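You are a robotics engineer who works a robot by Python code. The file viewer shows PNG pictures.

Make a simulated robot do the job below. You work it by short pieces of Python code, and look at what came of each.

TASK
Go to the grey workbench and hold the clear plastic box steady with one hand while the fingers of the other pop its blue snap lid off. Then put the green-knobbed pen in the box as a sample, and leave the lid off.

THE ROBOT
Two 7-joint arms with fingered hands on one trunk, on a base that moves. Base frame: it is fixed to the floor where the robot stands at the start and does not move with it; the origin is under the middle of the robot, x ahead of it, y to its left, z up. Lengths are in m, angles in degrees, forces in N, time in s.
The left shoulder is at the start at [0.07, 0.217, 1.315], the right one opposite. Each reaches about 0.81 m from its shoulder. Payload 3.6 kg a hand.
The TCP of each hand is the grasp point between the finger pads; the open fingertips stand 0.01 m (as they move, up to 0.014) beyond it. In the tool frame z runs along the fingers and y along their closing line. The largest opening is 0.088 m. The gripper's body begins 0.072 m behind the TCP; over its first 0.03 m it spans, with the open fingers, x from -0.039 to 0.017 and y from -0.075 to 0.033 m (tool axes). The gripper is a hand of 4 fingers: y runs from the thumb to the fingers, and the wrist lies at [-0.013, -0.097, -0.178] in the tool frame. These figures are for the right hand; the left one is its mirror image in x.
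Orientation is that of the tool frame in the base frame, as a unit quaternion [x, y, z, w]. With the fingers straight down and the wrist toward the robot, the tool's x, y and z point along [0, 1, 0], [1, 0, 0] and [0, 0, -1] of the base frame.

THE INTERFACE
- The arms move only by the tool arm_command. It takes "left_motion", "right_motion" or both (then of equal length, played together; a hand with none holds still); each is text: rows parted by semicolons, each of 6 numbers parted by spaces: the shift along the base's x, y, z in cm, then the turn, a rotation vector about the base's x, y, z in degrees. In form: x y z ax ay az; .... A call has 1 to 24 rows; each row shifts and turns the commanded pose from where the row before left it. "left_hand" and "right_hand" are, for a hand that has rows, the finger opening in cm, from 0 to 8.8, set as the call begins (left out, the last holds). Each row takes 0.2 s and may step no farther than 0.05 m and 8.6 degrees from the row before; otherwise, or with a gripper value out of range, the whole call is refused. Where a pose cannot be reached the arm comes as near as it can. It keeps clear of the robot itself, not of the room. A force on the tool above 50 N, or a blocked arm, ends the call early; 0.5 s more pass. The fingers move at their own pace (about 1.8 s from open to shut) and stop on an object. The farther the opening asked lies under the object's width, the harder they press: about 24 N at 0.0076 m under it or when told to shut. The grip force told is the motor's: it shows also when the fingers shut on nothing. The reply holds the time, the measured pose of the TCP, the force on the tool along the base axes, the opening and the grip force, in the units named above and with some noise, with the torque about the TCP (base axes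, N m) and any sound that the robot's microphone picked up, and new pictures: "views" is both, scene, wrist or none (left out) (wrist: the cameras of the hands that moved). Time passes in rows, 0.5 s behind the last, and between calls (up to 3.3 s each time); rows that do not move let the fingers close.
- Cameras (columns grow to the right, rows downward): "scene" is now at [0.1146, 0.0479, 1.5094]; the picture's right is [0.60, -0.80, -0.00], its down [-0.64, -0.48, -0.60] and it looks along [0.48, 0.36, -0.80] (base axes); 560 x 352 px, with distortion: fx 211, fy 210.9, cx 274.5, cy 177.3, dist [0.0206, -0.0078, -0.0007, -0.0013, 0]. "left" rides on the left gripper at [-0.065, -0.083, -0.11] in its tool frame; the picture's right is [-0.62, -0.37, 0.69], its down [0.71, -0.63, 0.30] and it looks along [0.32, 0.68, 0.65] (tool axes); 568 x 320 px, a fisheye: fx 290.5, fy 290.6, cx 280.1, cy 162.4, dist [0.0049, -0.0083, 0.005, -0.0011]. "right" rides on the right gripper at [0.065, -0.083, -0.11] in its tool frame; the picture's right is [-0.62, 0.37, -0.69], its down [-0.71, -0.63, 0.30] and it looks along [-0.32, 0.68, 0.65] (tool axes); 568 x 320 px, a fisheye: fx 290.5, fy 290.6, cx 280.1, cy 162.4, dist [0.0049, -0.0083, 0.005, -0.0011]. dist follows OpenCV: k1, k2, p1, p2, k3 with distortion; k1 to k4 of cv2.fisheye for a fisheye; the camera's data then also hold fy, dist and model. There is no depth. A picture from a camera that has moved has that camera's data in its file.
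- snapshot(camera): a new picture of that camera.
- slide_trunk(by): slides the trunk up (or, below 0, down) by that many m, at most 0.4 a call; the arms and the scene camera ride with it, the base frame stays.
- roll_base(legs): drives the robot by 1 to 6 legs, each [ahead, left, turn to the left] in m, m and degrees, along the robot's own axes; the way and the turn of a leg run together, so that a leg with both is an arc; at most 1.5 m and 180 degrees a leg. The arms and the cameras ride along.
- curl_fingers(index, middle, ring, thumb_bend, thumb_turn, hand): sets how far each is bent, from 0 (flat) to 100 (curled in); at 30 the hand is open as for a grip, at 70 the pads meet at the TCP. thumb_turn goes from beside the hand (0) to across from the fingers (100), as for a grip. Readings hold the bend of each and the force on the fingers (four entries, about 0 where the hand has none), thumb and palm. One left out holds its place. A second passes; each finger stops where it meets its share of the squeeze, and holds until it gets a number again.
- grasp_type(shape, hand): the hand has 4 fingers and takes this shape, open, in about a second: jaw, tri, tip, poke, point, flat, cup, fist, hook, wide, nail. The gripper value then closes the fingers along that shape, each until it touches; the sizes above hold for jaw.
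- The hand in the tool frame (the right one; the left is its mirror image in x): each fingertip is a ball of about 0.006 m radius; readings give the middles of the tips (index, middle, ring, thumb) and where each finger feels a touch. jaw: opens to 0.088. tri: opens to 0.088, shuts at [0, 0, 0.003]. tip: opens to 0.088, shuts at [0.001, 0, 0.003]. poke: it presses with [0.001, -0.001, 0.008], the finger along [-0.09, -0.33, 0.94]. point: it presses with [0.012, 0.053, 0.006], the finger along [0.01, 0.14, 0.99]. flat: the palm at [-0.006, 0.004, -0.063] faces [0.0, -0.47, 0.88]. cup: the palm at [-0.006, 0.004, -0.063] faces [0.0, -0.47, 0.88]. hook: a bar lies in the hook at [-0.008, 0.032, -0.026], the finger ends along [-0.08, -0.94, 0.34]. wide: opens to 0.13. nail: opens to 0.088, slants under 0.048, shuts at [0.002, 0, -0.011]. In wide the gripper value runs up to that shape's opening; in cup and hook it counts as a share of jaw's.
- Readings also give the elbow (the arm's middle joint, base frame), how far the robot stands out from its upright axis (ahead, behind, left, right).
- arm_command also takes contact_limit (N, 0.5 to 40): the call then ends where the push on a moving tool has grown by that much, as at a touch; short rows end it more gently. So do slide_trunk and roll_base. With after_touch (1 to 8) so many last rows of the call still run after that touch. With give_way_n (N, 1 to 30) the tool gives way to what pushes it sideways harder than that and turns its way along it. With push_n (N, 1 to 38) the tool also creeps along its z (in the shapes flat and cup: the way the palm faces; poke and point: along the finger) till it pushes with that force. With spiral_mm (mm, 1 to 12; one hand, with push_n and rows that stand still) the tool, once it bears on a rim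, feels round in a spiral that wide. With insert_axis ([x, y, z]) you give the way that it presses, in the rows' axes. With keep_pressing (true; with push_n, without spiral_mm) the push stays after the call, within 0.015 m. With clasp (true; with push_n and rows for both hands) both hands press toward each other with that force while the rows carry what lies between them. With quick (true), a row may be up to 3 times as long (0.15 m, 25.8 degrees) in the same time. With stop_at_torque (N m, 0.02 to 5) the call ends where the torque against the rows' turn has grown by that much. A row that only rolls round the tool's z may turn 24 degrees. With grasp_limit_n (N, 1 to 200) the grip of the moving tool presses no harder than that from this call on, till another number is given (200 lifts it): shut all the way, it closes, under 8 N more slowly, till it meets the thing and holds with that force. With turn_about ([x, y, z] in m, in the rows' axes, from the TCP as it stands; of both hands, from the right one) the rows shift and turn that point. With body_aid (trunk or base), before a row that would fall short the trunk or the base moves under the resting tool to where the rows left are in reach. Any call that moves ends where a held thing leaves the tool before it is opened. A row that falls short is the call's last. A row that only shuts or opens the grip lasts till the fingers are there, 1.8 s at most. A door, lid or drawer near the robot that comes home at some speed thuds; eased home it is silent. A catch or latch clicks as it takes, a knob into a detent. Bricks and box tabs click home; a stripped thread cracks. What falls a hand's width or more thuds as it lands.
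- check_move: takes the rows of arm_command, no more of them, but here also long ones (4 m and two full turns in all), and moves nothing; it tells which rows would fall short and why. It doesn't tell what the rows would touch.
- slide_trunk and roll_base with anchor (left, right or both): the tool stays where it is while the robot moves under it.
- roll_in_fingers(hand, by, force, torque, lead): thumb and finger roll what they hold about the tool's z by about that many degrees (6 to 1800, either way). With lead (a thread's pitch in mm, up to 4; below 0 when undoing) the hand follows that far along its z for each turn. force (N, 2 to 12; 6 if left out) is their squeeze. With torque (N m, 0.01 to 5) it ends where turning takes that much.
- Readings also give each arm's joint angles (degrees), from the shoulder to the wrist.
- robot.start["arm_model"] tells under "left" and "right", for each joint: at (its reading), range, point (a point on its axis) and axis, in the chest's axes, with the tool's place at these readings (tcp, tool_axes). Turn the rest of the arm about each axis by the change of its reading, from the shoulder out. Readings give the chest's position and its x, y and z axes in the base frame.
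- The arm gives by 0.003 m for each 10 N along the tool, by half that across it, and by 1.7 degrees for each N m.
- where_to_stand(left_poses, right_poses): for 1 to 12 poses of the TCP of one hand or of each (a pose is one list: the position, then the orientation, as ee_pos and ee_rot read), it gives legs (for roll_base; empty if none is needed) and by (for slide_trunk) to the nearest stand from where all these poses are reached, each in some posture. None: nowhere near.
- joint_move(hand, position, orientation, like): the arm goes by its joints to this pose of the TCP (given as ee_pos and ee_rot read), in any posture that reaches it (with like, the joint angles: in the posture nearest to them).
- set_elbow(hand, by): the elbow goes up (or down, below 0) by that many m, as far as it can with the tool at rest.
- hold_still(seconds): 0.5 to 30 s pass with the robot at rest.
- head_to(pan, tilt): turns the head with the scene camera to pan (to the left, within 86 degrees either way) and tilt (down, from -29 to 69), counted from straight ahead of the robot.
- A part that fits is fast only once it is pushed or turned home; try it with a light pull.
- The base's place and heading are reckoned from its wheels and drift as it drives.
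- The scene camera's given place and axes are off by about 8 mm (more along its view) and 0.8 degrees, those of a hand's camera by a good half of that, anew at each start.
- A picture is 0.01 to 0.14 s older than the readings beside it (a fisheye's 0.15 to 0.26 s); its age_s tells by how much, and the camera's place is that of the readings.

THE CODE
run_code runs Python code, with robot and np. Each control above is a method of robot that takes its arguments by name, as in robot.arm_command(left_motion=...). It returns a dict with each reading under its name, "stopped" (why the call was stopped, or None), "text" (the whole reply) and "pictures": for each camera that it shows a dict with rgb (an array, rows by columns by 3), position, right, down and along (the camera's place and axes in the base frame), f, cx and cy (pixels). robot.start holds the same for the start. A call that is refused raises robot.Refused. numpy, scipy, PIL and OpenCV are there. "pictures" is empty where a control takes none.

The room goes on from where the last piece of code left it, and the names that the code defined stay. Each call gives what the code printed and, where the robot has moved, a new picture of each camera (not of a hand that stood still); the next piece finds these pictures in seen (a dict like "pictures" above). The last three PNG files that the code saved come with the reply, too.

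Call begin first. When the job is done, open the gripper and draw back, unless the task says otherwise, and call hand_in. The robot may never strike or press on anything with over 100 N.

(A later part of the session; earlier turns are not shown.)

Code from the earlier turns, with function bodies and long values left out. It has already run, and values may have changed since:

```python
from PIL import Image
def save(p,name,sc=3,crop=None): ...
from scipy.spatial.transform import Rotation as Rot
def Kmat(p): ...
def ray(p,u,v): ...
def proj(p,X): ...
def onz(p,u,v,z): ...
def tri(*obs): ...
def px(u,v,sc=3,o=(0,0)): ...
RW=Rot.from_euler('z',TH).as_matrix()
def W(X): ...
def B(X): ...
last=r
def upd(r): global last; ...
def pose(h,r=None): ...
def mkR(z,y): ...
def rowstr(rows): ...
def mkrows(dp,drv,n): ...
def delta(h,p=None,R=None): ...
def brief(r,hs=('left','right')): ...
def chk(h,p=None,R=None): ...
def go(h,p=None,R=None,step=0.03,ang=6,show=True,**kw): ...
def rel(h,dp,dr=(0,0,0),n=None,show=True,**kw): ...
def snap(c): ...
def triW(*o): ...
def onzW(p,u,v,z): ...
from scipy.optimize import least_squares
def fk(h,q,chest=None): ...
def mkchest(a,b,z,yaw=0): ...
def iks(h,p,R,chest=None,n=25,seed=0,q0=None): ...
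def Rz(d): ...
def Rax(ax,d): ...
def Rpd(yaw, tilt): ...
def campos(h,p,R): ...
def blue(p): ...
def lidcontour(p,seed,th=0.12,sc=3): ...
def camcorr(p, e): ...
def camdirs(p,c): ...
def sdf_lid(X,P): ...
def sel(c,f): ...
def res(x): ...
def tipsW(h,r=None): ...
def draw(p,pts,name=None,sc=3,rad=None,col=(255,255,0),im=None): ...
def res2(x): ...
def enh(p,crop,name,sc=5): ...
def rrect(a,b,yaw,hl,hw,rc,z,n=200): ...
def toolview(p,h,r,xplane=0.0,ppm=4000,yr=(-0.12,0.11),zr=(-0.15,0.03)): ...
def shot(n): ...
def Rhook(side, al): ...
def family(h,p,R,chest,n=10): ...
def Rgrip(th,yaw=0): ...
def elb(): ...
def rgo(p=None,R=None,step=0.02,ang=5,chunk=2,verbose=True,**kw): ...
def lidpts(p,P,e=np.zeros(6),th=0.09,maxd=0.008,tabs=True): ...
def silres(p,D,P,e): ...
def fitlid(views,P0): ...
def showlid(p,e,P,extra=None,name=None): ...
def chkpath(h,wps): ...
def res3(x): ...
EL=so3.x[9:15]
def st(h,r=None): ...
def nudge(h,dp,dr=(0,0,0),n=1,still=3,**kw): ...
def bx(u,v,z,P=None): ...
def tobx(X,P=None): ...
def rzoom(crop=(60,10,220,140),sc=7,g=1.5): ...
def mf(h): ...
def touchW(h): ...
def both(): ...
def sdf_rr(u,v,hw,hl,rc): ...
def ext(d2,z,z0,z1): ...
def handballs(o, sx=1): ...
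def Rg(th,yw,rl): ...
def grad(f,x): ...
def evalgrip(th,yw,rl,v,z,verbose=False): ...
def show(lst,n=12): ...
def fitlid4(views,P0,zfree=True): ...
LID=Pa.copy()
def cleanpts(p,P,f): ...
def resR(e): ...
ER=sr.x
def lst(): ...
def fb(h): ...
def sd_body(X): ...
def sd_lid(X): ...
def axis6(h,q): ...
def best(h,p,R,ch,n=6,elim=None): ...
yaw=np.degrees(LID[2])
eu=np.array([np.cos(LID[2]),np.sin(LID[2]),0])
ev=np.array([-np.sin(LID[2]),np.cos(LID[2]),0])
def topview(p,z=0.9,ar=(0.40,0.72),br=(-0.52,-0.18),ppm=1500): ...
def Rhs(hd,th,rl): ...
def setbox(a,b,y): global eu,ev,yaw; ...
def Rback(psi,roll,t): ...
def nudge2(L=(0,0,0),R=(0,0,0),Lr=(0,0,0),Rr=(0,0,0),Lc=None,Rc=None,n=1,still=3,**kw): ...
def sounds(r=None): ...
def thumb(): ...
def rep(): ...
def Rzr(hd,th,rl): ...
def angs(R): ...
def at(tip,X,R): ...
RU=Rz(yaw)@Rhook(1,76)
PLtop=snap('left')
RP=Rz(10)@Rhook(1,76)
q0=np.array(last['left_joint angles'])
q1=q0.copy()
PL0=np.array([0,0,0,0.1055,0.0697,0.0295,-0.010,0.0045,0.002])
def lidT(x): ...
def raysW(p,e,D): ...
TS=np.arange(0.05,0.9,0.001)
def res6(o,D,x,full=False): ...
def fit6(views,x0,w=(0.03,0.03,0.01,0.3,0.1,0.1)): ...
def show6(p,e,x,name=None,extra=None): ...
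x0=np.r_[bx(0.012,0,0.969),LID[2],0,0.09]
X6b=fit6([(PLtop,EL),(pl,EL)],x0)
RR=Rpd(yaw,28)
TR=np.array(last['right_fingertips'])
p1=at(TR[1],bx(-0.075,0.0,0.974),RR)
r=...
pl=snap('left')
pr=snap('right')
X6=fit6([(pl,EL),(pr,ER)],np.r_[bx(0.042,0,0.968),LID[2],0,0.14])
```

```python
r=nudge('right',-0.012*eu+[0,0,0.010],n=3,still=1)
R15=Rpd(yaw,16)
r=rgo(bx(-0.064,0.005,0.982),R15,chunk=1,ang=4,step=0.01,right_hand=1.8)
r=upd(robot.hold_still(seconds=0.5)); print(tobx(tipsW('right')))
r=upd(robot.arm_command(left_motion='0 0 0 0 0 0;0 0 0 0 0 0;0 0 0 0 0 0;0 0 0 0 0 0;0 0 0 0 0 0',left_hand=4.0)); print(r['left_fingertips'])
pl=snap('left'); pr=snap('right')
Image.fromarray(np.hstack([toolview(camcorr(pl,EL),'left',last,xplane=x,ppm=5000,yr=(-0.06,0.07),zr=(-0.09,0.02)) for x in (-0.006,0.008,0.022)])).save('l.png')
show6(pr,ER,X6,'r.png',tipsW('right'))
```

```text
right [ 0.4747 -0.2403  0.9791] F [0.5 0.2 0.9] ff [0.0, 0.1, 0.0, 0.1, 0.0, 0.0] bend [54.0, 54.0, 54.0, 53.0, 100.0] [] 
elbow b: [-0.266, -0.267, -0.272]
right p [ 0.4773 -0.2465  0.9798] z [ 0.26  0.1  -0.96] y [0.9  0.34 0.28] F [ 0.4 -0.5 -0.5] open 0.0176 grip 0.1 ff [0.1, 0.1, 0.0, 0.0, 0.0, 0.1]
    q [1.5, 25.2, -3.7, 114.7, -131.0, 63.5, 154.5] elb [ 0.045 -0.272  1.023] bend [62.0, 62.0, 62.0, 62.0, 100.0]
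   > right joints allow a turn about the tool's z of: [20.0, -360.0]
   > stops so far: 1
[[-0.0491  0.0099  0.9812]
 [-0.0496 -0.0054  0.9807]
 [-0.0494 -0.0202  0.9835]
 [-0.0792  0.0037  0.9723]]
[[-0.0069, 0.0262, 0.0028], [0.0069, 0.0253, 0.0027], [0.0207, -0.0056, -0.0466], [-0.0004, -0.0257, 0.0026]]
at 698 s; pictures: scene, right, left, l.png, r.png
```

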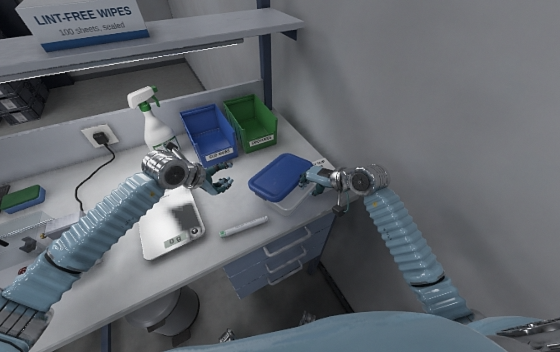

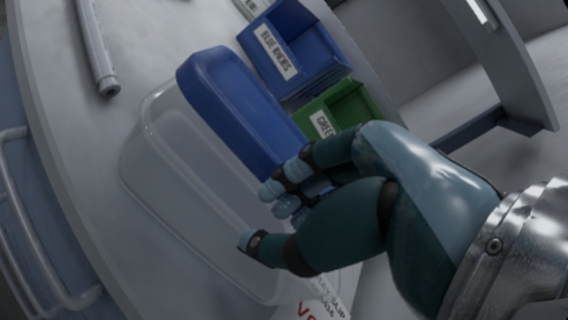

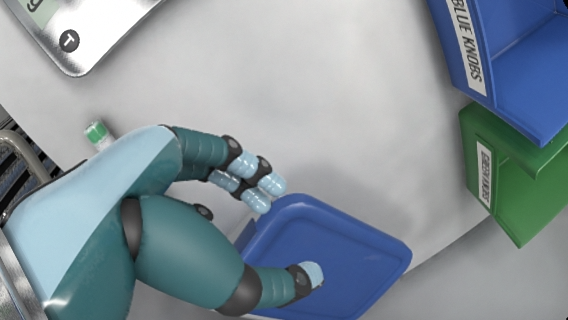

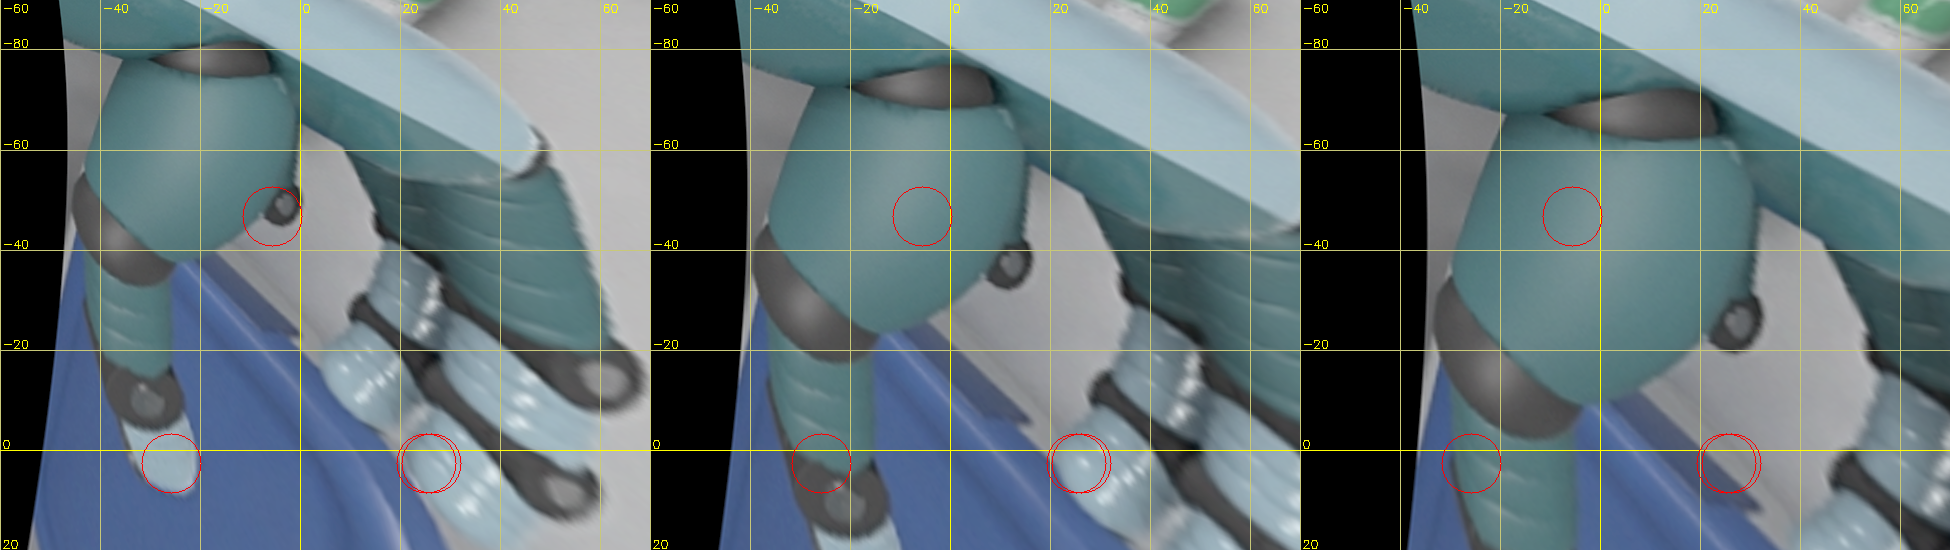

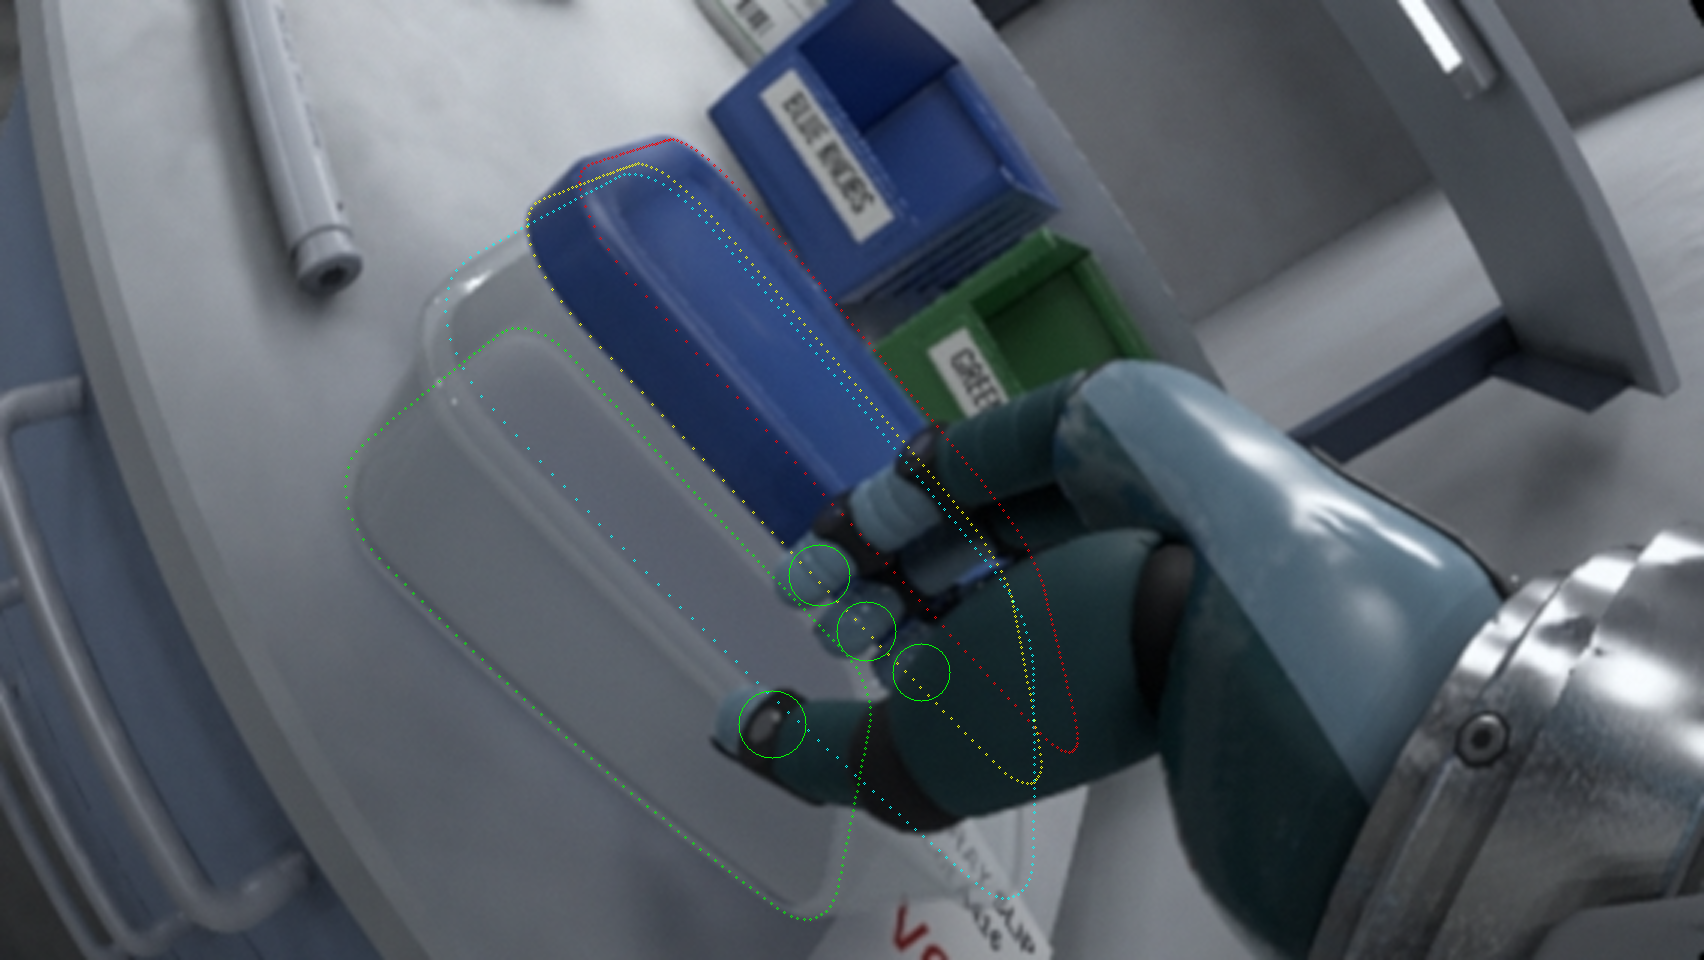

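```python
r=rel('right',[0,0,-0.030],n=6,contact_limit=1.5); print(tobx(tipsW('right')))
RU=Rz(yaw)@Rax([0,1,0],7)@Rhook(1,80); print((np.stack([eu,ev,[0,0,1]],1).T@RU).round(2))
TL=np.array(last['left_fingertips'])
pP=bx(0.094,0.084,0.9605)
print('at pinch',tobx(pP+TL@RU.T))
r=go('left',pP+0.055*ev+[0,0,0.04],RU,step=0.02,show=False)
r=go('left',pP+0.045*ev+[0,0,0.001],RU,step=0.008,contact_limit=2)
print(tobx(tipsW('left')))
r=upd(robot.hold_still(seconds=0.5))
pl=snap('left'); pr=snap('right')
X6=fit6([(pl,EL),(pr,ER)],X6); print(tobx(X6[:3]))
show6(pl,EL,X6,'l.png',tipsW('left')); show6(pr,ER,X6,'r.png',tipsW('right'))
```

```text
right p [ 0.4784 -0.2438  0.95  ] z [ 0.26  0.09 -0.96] y [0.9  0.34 0.28] F [-0.2 -0.8  0.1] open 0.0176 grip 0.1 ff [0.1, 0.0, 0.1, 0.0, 0.1, 0.0]
    q [-0.4, 24.1, -4.6, 111.5, -131.1, 59.4, 151.1] elb [ 0.034 -0.268  1.026] bend [62.0, 62.0, 62.0, 62.0, 100.0]
   > right joints allow a turn about the tool's z of: [30.0, -300.0]
   > stops so far: 1
[[-0.0477  0.0121  0.9516]
 [-0.0482 -0.0032  0.9511]
 [-0.048  -0.018   0.9539]
 [-0.0777  0.006   0.9427]]
[[-0.99 -0.12 -0.02]
 [-0.    0.17 -0.98]
 [ 0.12 -0.98 -0.17]]
at pinch [[0.0976 0.0858 0.9336]
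 [0.0841 0.0857 0.9361]
 [0.0751 0.1289 0.9765]
 [0.0974 0.077  0.9851]]
left p [ 0.583  -0.0728  0.9626] z [ 0.33 -0.93 -0.18] y [-0.18  0.12 -0.98] F [-0.5 -0.   0.1] open 0.0389 grip 0.1 ff [0.0, 0.0, 0.0, 0.0, 0.0, 0.1]
    q [32.5, 36.0, -49.8, 98.5, -120.7, 52.2, -7.4] elb [0.36  0.352 1.086] bend [52.0, 52.0, 95.0, 53.0, 100.0]
   > left joints allow a turn about the tool's z of: [40.0, -260.0]
   > stops so far: 1
[[0.0988 0.13   0.9357]
 [0.0852 0.1299 0.9383]
 [0.0763 0.173  0.9788]
 [0.0987 0.121  0.9872]]
lid6 [ 0.5842 -0.2154  0.9648] yaw,rollU,pitchV [21.3 -1.4  7.8] rms 0.68 [84, 89]
[[ 0.0453 -0.0055  0.9648]]
at 703 s; pictures: scene, right, left, l.png, r.png
```

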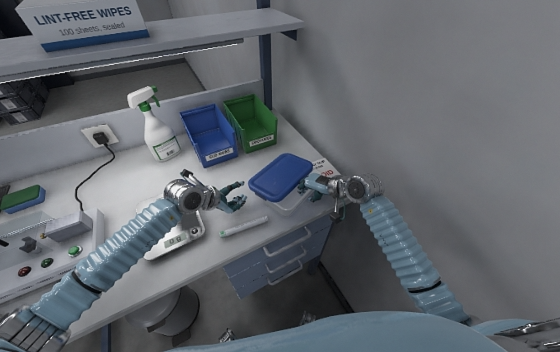

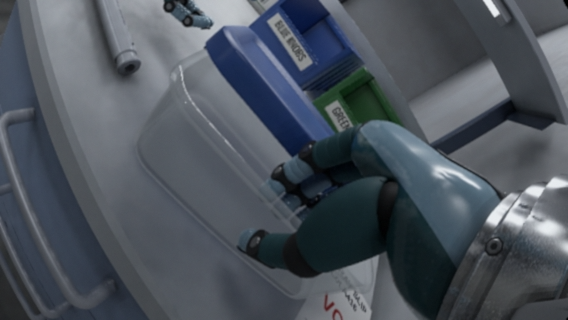

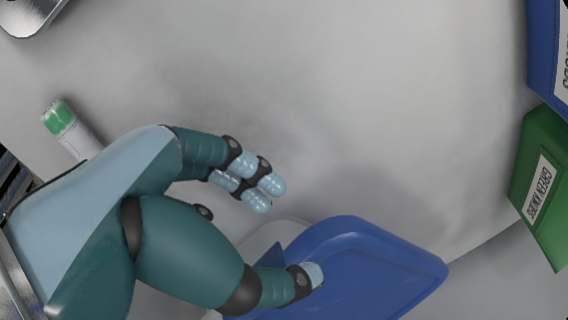

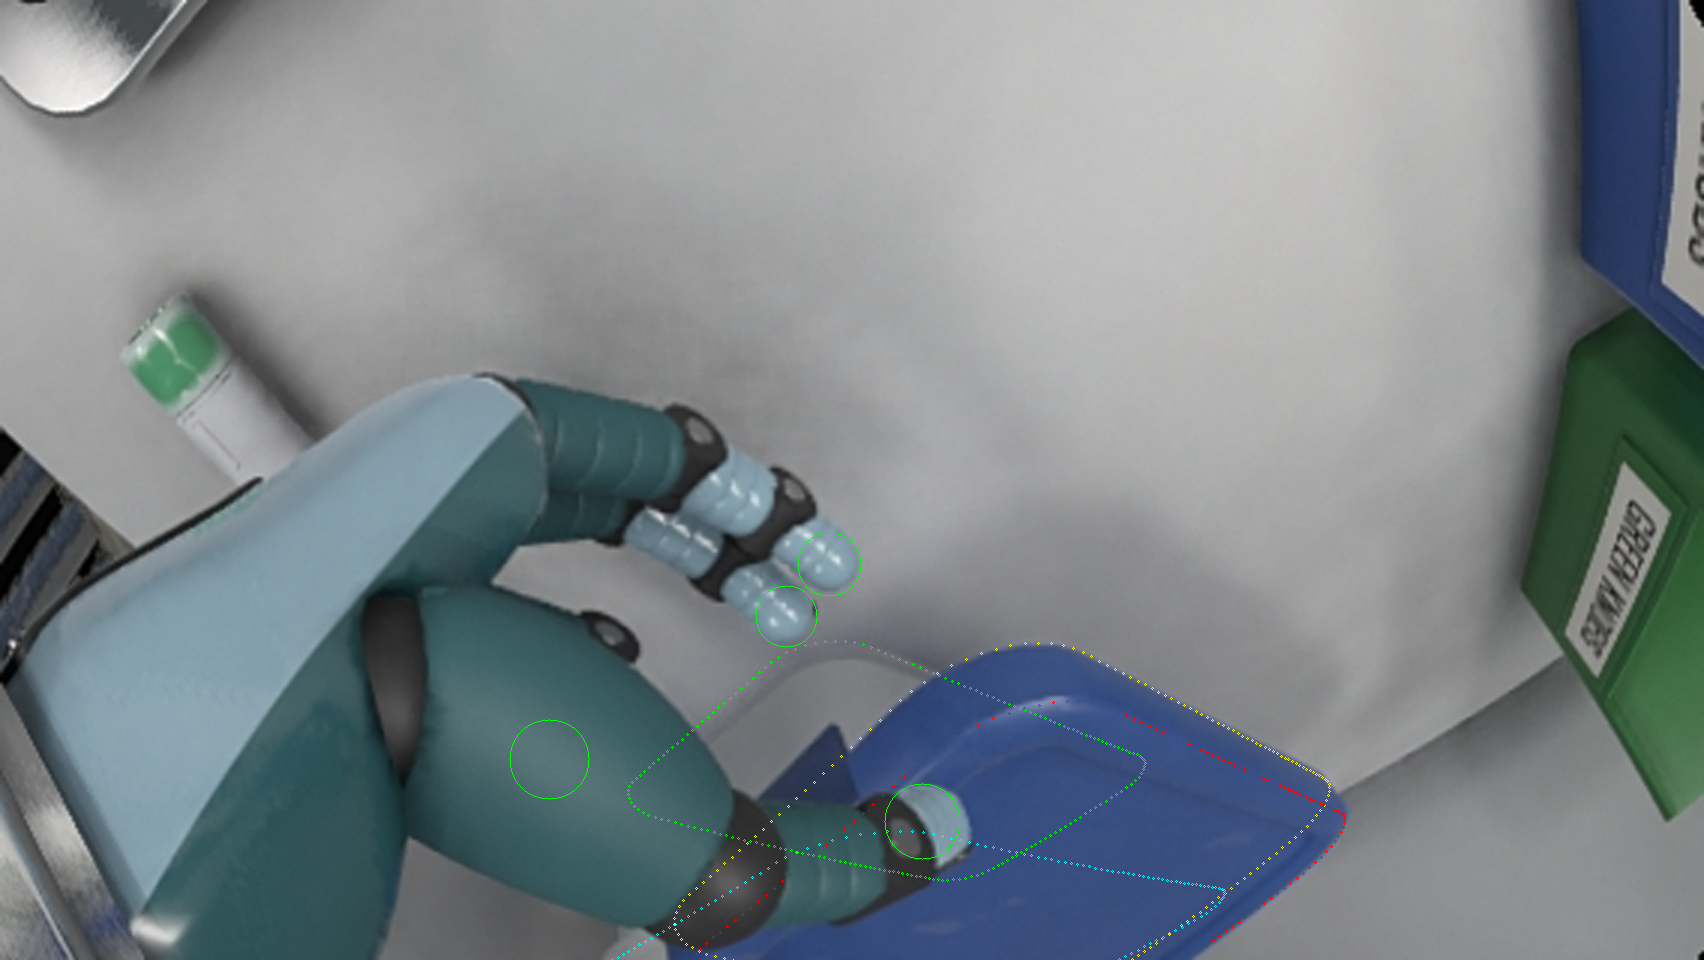

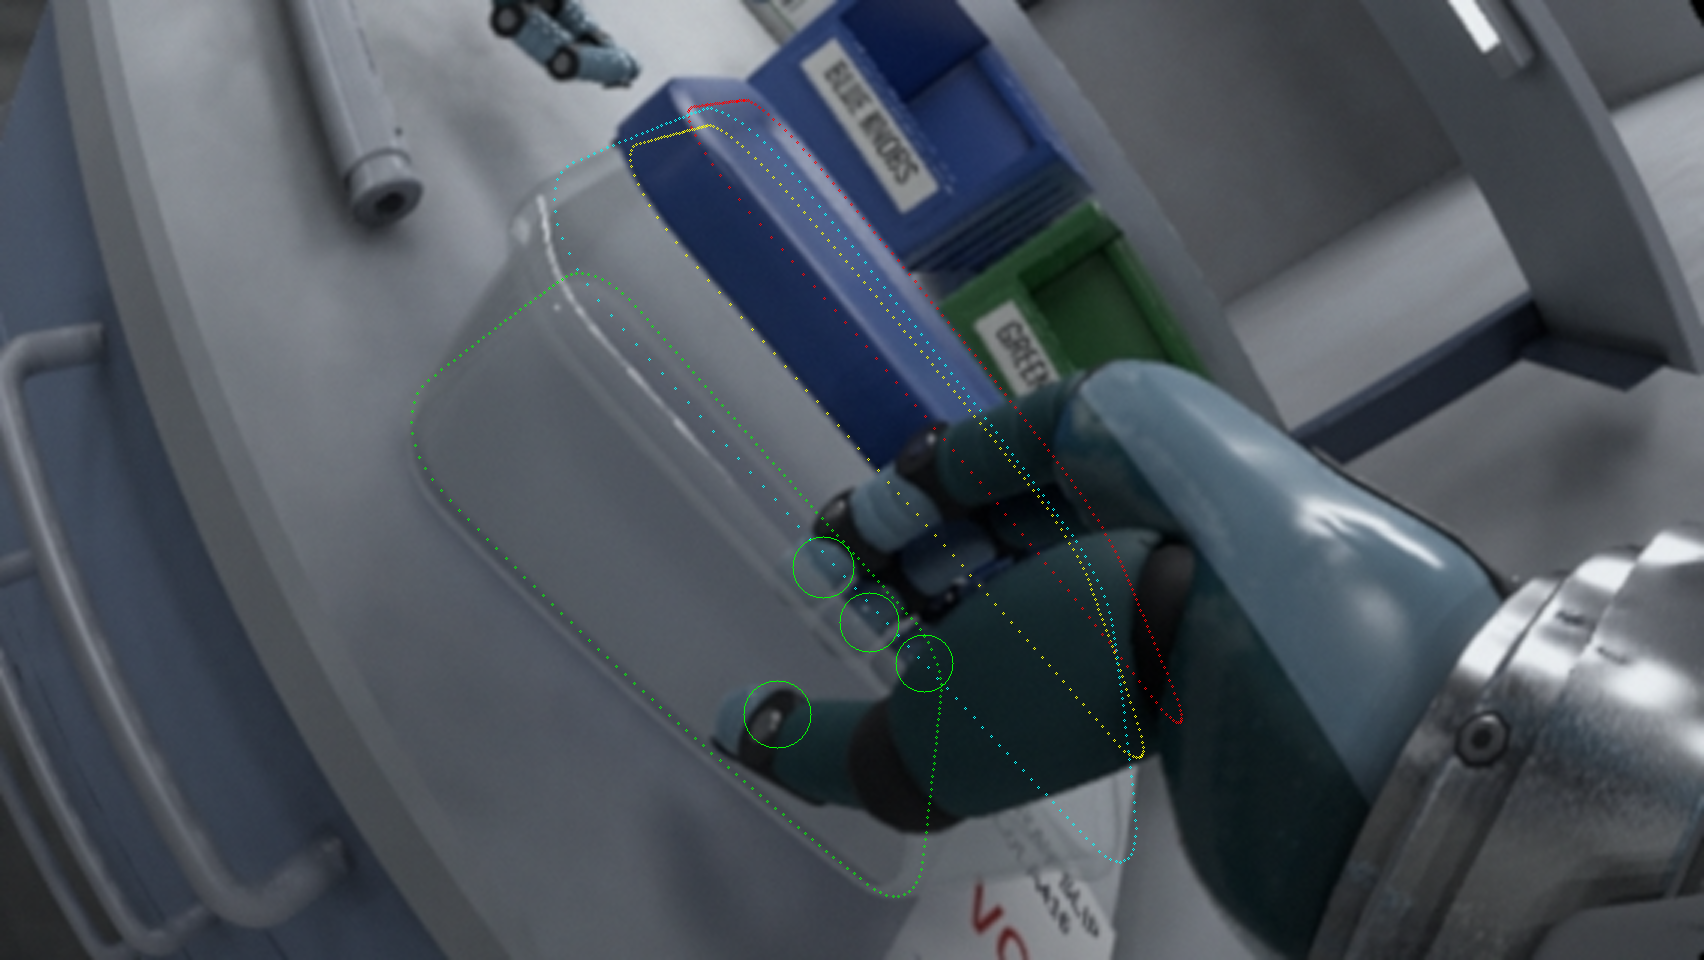

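```python
pP=bx(0.0895,0.078,0.9615)
r=go('left',pP+0.035*ev,RU,step=0.005,show=False)
r=go('left',pP,RU,step=0.004,contact_limit=1.5); print(tobx(tipsW('left')))
def grip(h,o,n=4,**kw):
    r=upd(robot.arm_command(**{h+'_motion':rowstr([[0]*6]*n),h+'_hand':o},**kw))
    print(h,'open',r[h+'_opening'],'grip',r[h+'_grip_force'],'ff',r[h+'_finger forces'],'F',fb(h),sounds()); return r
if not r['stopped']:
    r=grip('left',2.0); print(tobx(tipsW('left')))
    r=grip('left',1.0); print(tobx(tipsW('left')),touchW('left'))
pl=snap('left'); pr=snap('right')
show6(pl,EL,X6,'l.png',tipsW('left')); show6(pr,ER,X6,'r.png',tipsW('left'))
```

```text
left p [ 0.5951 -0.1183  0.9634] z [ 0.33 -0.93 -0.17] y [-0.17  0.12 -0.98] F [-0.3  0.5  0.6] open 0.0389 grip 0.0 ff [0.0, 0.1, 0.0, 0.1, 0.0, 0.0]
    q [37.3, 27.1, -52.1, 89.7, -123.6, 52.6, -7.0] elb [0.373 0.308 1.084] bend [52.0, 52.0, 95.0, 53.0, 100.0]
   > left joints allow a turn about the tool's z of: [40.0, -190.0]
   > stops so far: 1
[[0.0939 0.083  0.9365]
 [0.0803 0.0829 0.939 ]
 [0.0713 0.1262 0.9793]
 [0.0935 0.0743 0.9881]]
left open 0.0208 grip 0.1 ff [0.0, 0.0, 0.0, 0.0, 0.0, 0.0] F [-0.1  0.  -0.2] []
[[0.0949 0.0807 0.9462]
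 [0.0813 0.0814 0.9483]
 [0.0708 0.1268 0.9796]
 [0.0919 0.0757 0.9798]]
left open 0.0088 grip 1.9 ff [1.1, 0.0, 0.0, 0.1, 0.9, 0.0] F [-0.2  0.2 -0.2] []
[[0.0961 0.0808 0.9514]
 [0.0817 0.0799 0.9537]
 [0.0709 0.1317 0.98  ]
 [0.0909 0.0776 0.9706]] [(array([0.099 , 0.0907, 0.9517]), array([0.0028, 0.0098, 0.0003])), None, None, (array([0.0906, 0.078 , 0.9662]), array([-0.0003,  0.0004, -0.0044]))]
at 710 s; pictures: scene, left, l.png, r.png
```

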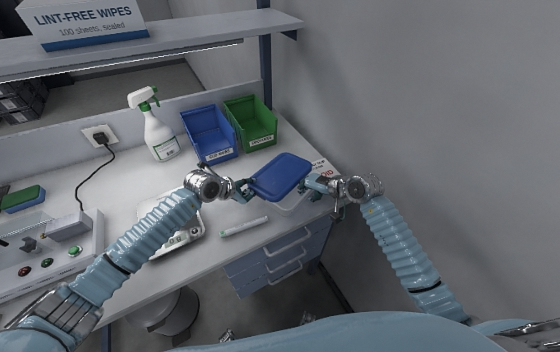

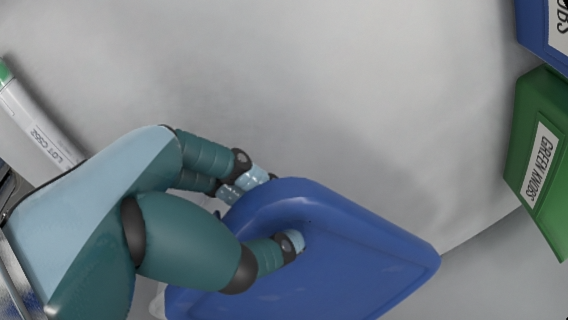

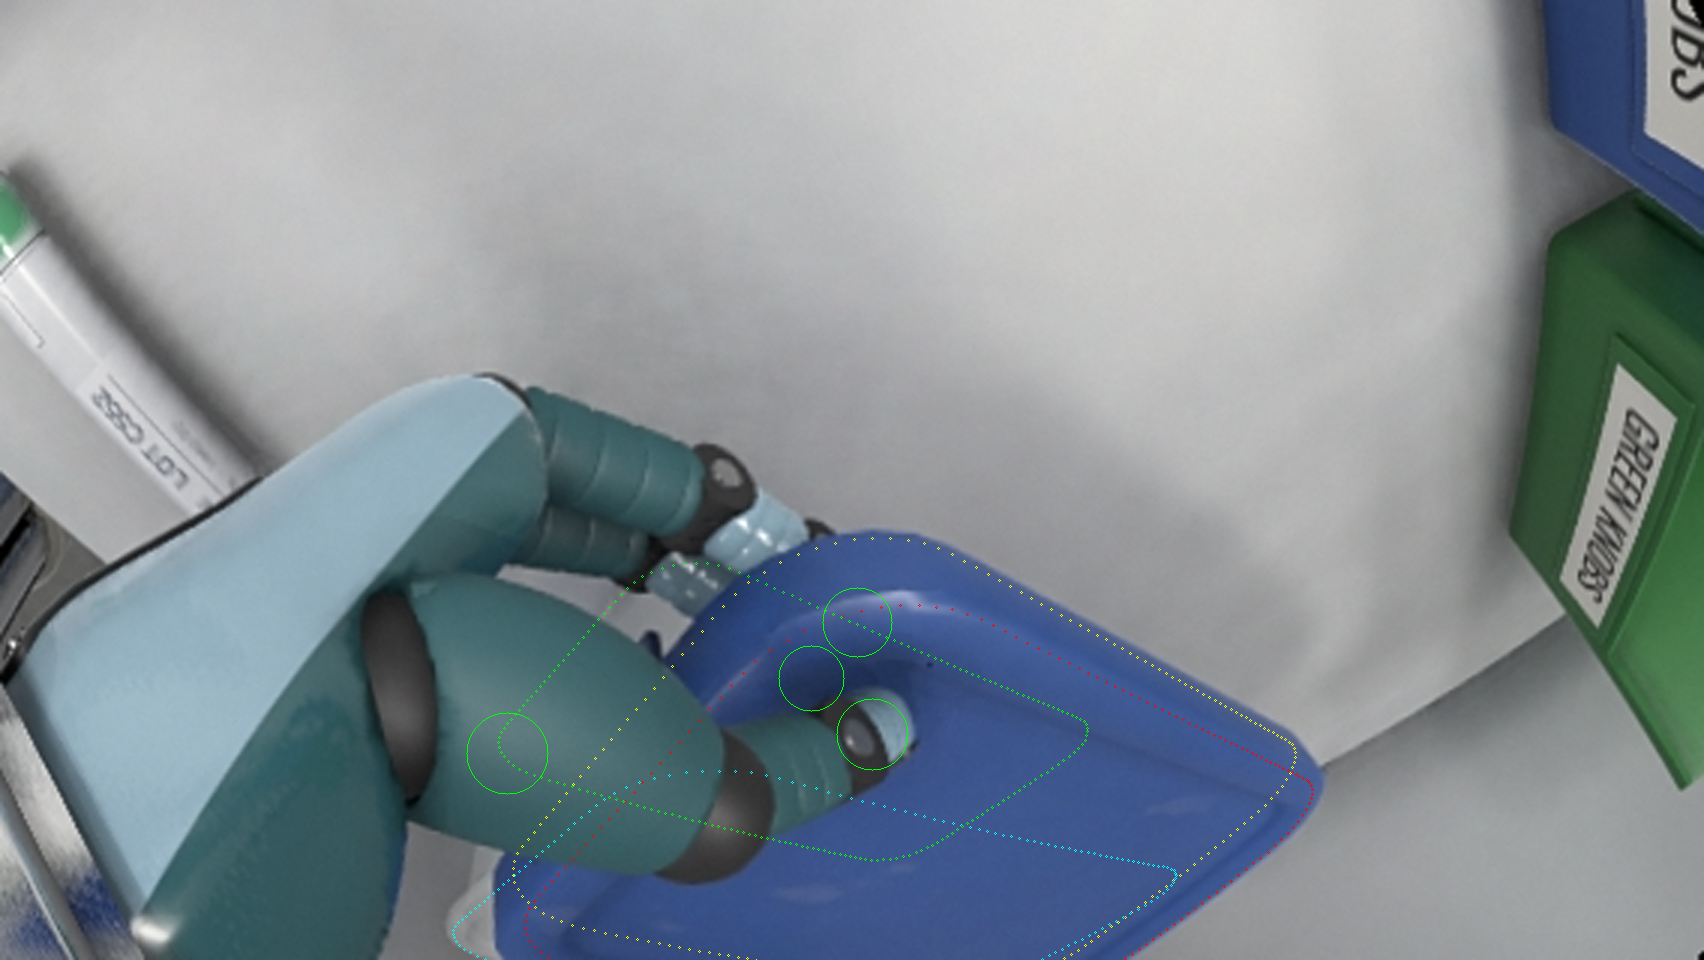

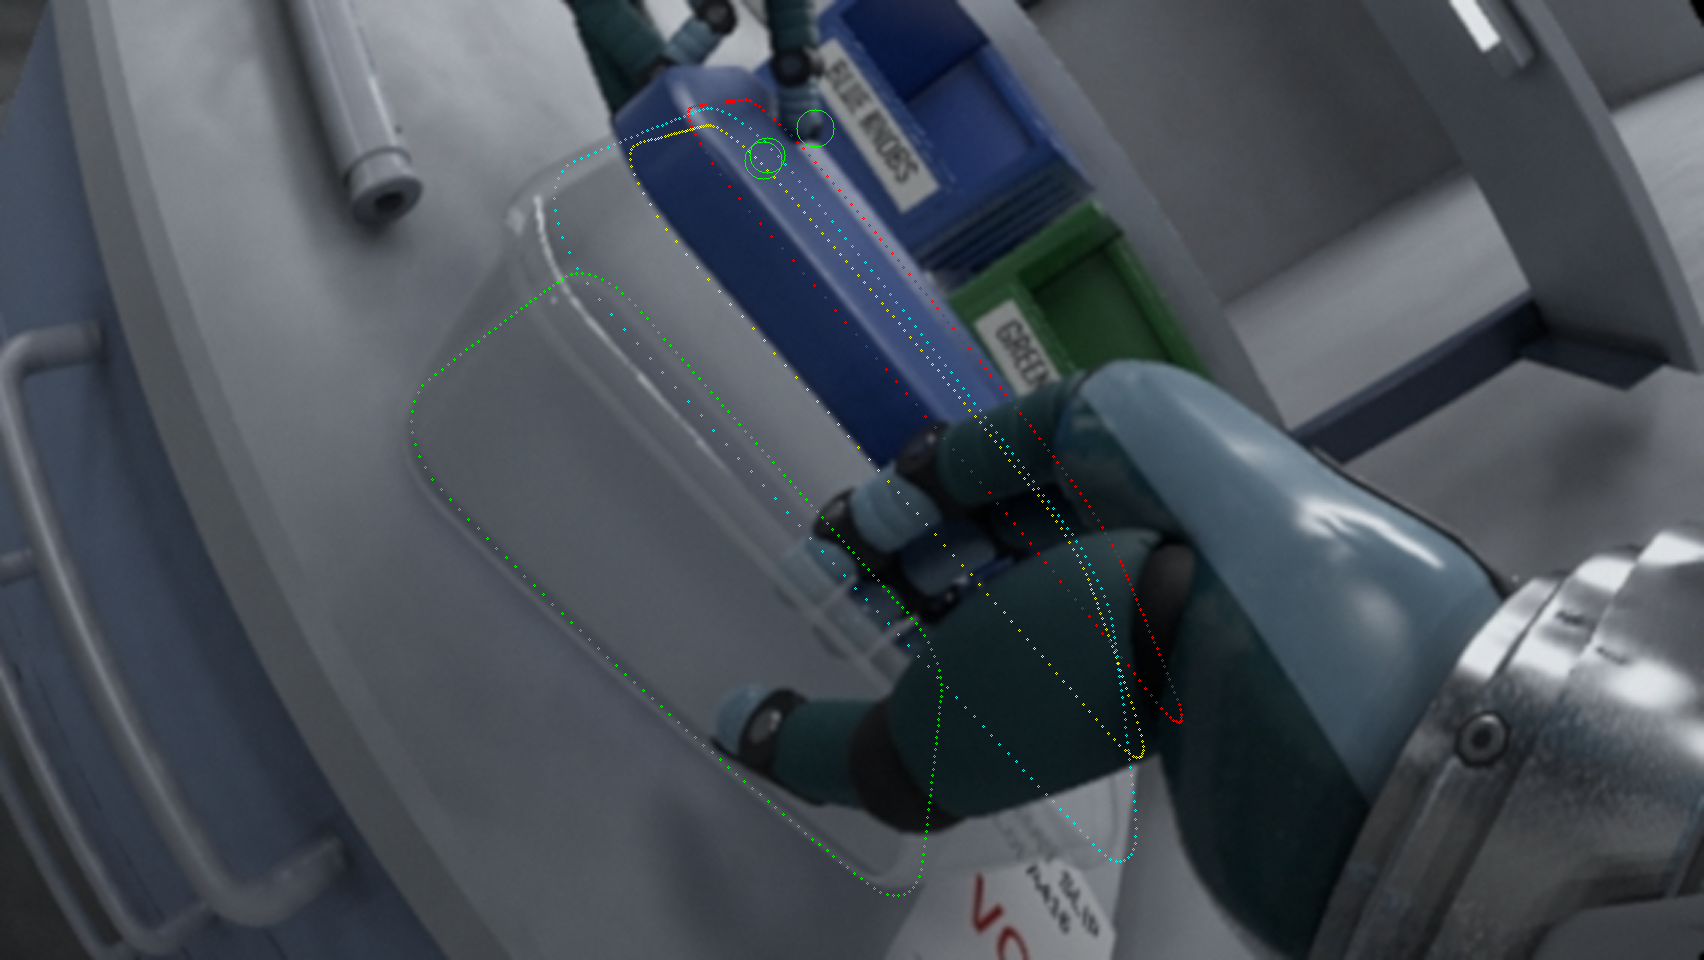

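```python
r=grip('left',2.2)
r=nudge('left',-0.004*ev-0.002*eu+[0,0,-0.002],-6*eu,n=4,still=2)
print((np.stack([eu,ev,[0,0,1]],1).T@pose('left')[1]).round(2),tobx(tipsW('left')))
r=grip('left',0.8); print(tobx(tipsW('left')),touchW('left'))
r=grip('left',0.0,n=6,grasp_limit_n=12); print(tobx(tipsW('left')),touchW('left'))
pl=snap('left'); pr=snap('right')
show6(pl,EL,X6,'l.png',tipsW('left')); show6(pr,ER,X6,'r.png',tipsW('left'))
```

```text
left open 0.0207 grip 0.1 ff [0.0, 0.0, 0.1, 0.1, 0.0, 0.0] F [ 0.1  0.2 -0.2] []
left [ 0.5939 -0.1232  0.9607] F [ 1.8 -0.1  0.7] ff [0.0, 0.0, 0.2, 0.0, 0.0, 0.1] bend [60.0, 60.0, 95.0, 61.0, 100.0] [] 
[[-0.99 -0.12 -0.02]
 [ 0.02  0.07 -1.  ]
 [ 0.12 -0.99 -0.06]] [[0.0925 0.075  0.9425]
 [0.0776 0.0756 0.9449]
 [0.0681 0.1231 0.9718]
 [0.0898 0.0727 0.9785]]
left open 0.0081 grip 0.1 ff [0.3, 0.0, 0.3, 0.0, 0.0, 0.0] F [0.1 0.3 0.1] []
[[0.0949 0.0748 0.9494]
 [0.0794 0.0743 0.9508]
 [0.0682 0.123  0.9718]
 [0.0882 0.0727 0.9708]] [(array([0.0963, 0.087 , 0.9489]), array([ 0.0014,  0.0122, -0.0005])), None, None, None]
left open 0.0005 grip 12.3 ff [8.1, 3.3, 1.4, 0.1, 12.3, 0.1] F [-0.1 -0.1  0. ] []
[[0.0935 0.0731 0.9528]
 [0.0793 0.0759 0.9586]
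 [0.068  0.1286 0.9711]
 [0.0887 0.0734 0.9671]] [(array([0.0971, 0.0885, 0.948 ]), array([ 0.0036,  0.0153, -0.0048])), (array([0.0792, 0.0754, 0.9612]), array([-0.0001, -0.0005,  0.0026])), (array([0.0613, 0.1013, 0.9477]), array([-0.0067, -0.0274, -0.0233])), (array([0.0877, 0.0735, 0.9637]), array([-0.0009,  0.0001, -0.0034]))]
at 716 s; pictures: scene, left, l.png, r.png
```

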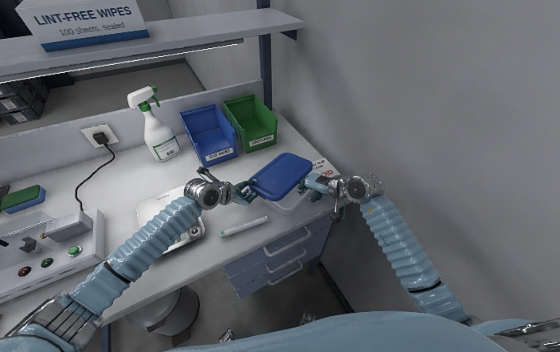

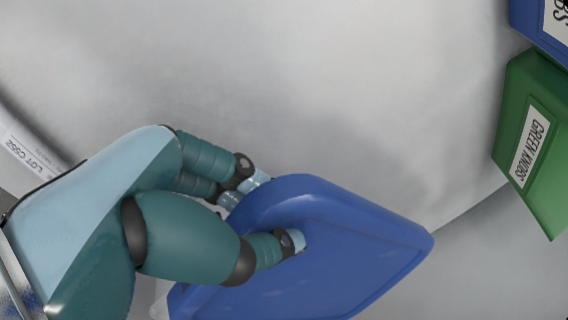

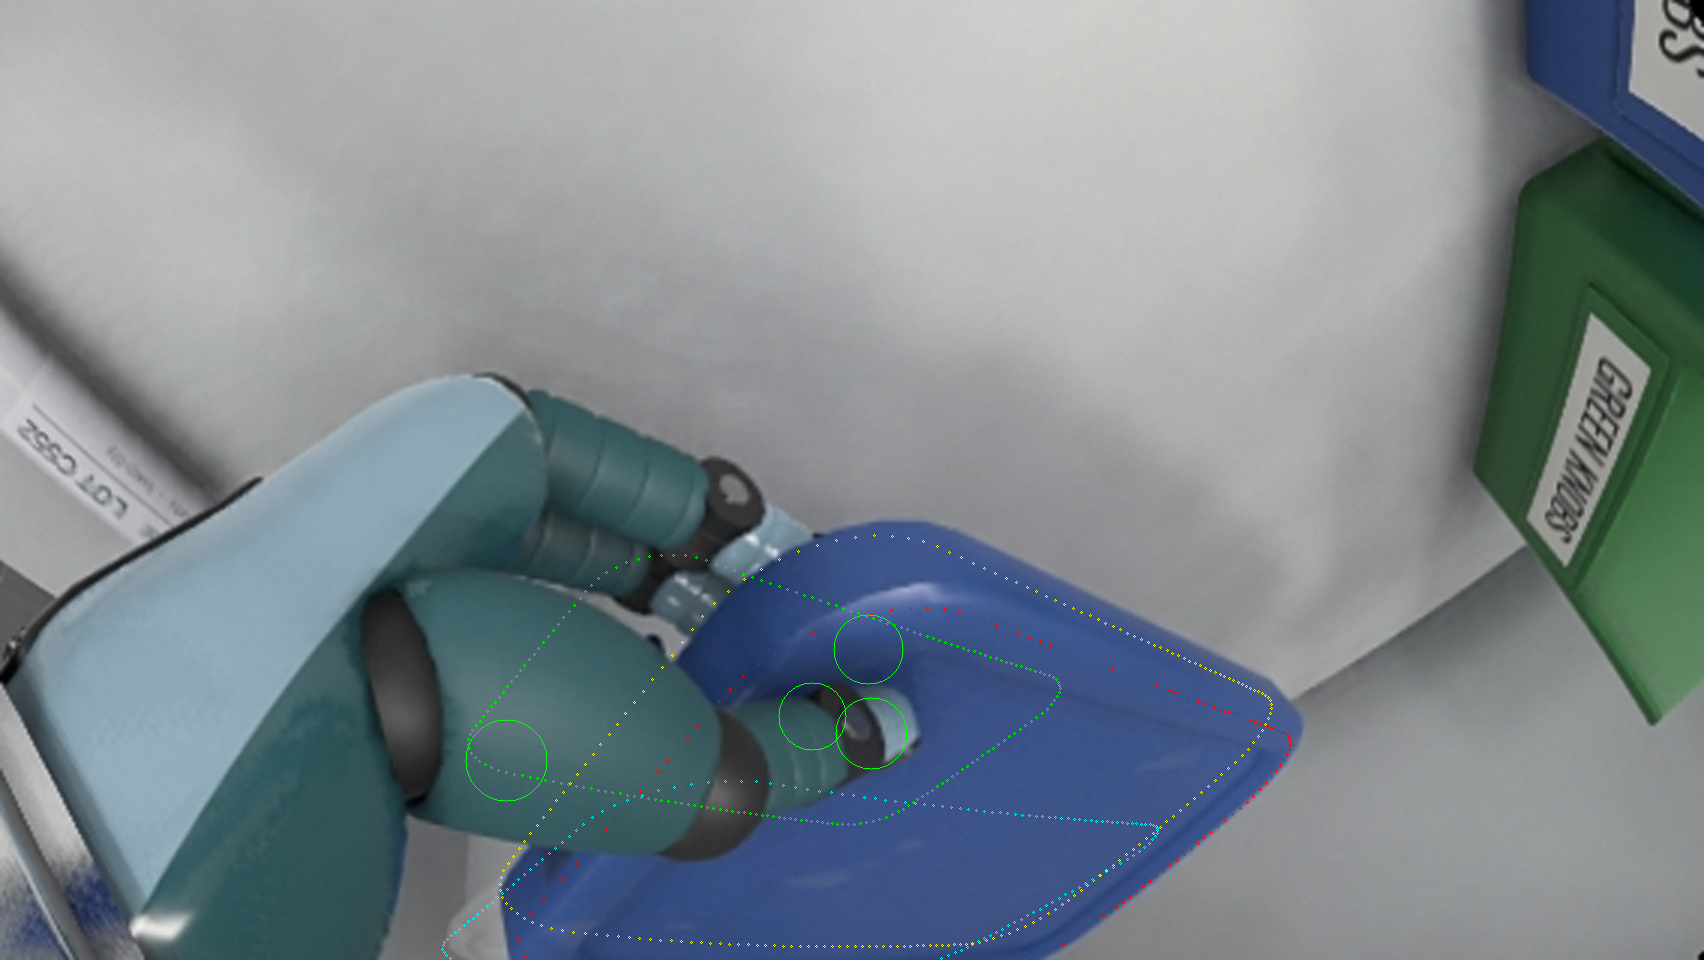

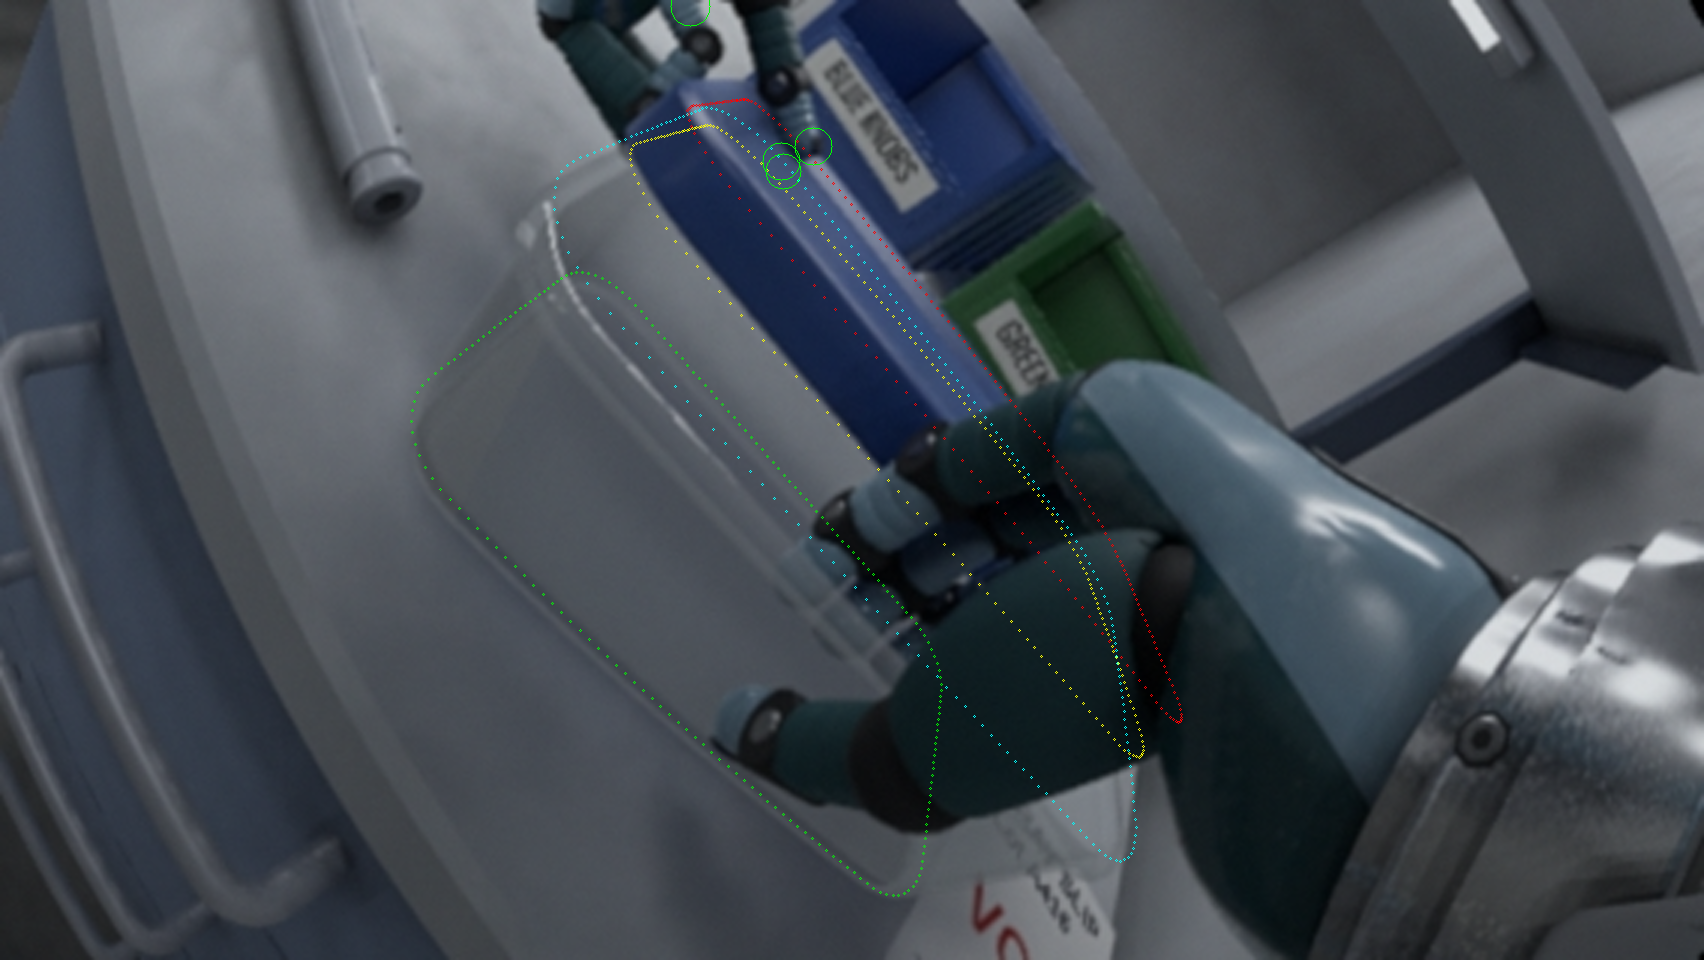

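```python
r=nudge('right',0.003*eu,still=1)
r=grip('right',0.8,grasp_limit_n=5); print(tobx(tipsW('right')))
r=grip('right',0.1,n=6,grasp_limit_n=5); print(tobx(tipsW('right')),touchW('right'))
for i in range(3):
    r=nudge('left',[0,0,0.008],n=2,still=2); print(fb('left'),fb('right'),last['left_grip_force'])
    if r['stopped'] or sounds(): break
pl=snap('left'); pr=snap('right')
X7=fit6([(pl,EL),(pr,ER)],np.r_[bx(0.047,-0.008,0.98),LID[2],0.08,0.13],w=(0.03,0.03,0.03,0.3,0.3,0.3)); print(tobx(X7[:3]))
show6(pl,EL,X7,'l.png'); show6(pr,ER,X7,'r.png'); save(snap('scene'),'s.png',8,crop=(195,120,365,245))
```

```text
right [ 0.4807 -0.2434  0.9504] F [ 0.4  0.  -0.2] ff [0.0, 0.0, 0.0, 0.0, 0.0, 0.1] bend [62.0, 62.0, 62.0, 62.0, 100.0] [] 
right open 0.0071 grip 0.0 ff [0.2, 0.2, 0.0, 0.1, 0.0, 0.1] F [0.3 0.  0.1] []
[[-0.0504  0.0103  0.9497]
 [-0.0514 -0.0031  0.9493]
 [-0.0514 -0.0173  0.9539]
 [-0.0712  0.0056  0.9441]]
right open 0.0 grip 4.5 ff [2.1, 1.7, 1.4, 0.0, 4.7, 0.1] F [0.8 0.2 0.5] []
[[-0.0552  0.0109  0.9494]
 [-0.055  -0.0032  0.9482]
 [-0.0547 -0.0171  0.9526]
 [-0.0669  0.0055  0.9467]] [(array([-0.0601,  0.0108,  0.9469]), array([-0.0049, -0.0001, -0.0026])), (array([-0.0588, -0.0034,  0.9481]), array([-0.0037, -0.0002, -0.    ])), (array([-0.0594, -0.0177,  0.9518]), array([-0.0048, -0.0006, -0.0009])), (array([-0.0627,  0.0059,  0.9465]), array([ 0.0042,  0.0004, -0.0001]))]
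left [ 0.5933 -0.1236  0.9693] F [-0.3  0.4 -0.4] ff [7.6, 3.9, 1.8, 0.0, 12.1, 0.1] bend [69.0, 71.0, 100.0, 70.0, 100.0] [] 
[-0.   0.   0.5] [0.7 0.6 0.3] 11.5
left [ 0.5935 -0.1242  0.9771] F [-0.  -0.2 -0.3] ff [6.8, 4.2, 2.2, 0.0, 11.9, 0.1] bend [70.0, 71.0, 100.0, 70.0, 100.0] [] 
[0.  0.2 0.7] [ 0.7 -0.   0.7] 12.4
left [ 0.5948 -0.1246  0.9849] F [ 0.1  0.1 -0.1] ff [6.2, 4.7, 2.1, 0.1, 11.7, 0.1] bend [70.0, 70.0, 100.0, 70.0, 100.0] [] 
[0.4 0.3 0.3] [0.5 0.1 0.8] 11.9
lid6 [ 0.5875 -0.2129  0.9785] yaw,rollU,pitchV [23.5  2.9  3.1] rms 1.08 [173, 88]
[[ 0.0492 -0.0043  0.9785]]
at 723 s; pictures: scene, right, left, l.png, r.png, s.png
```

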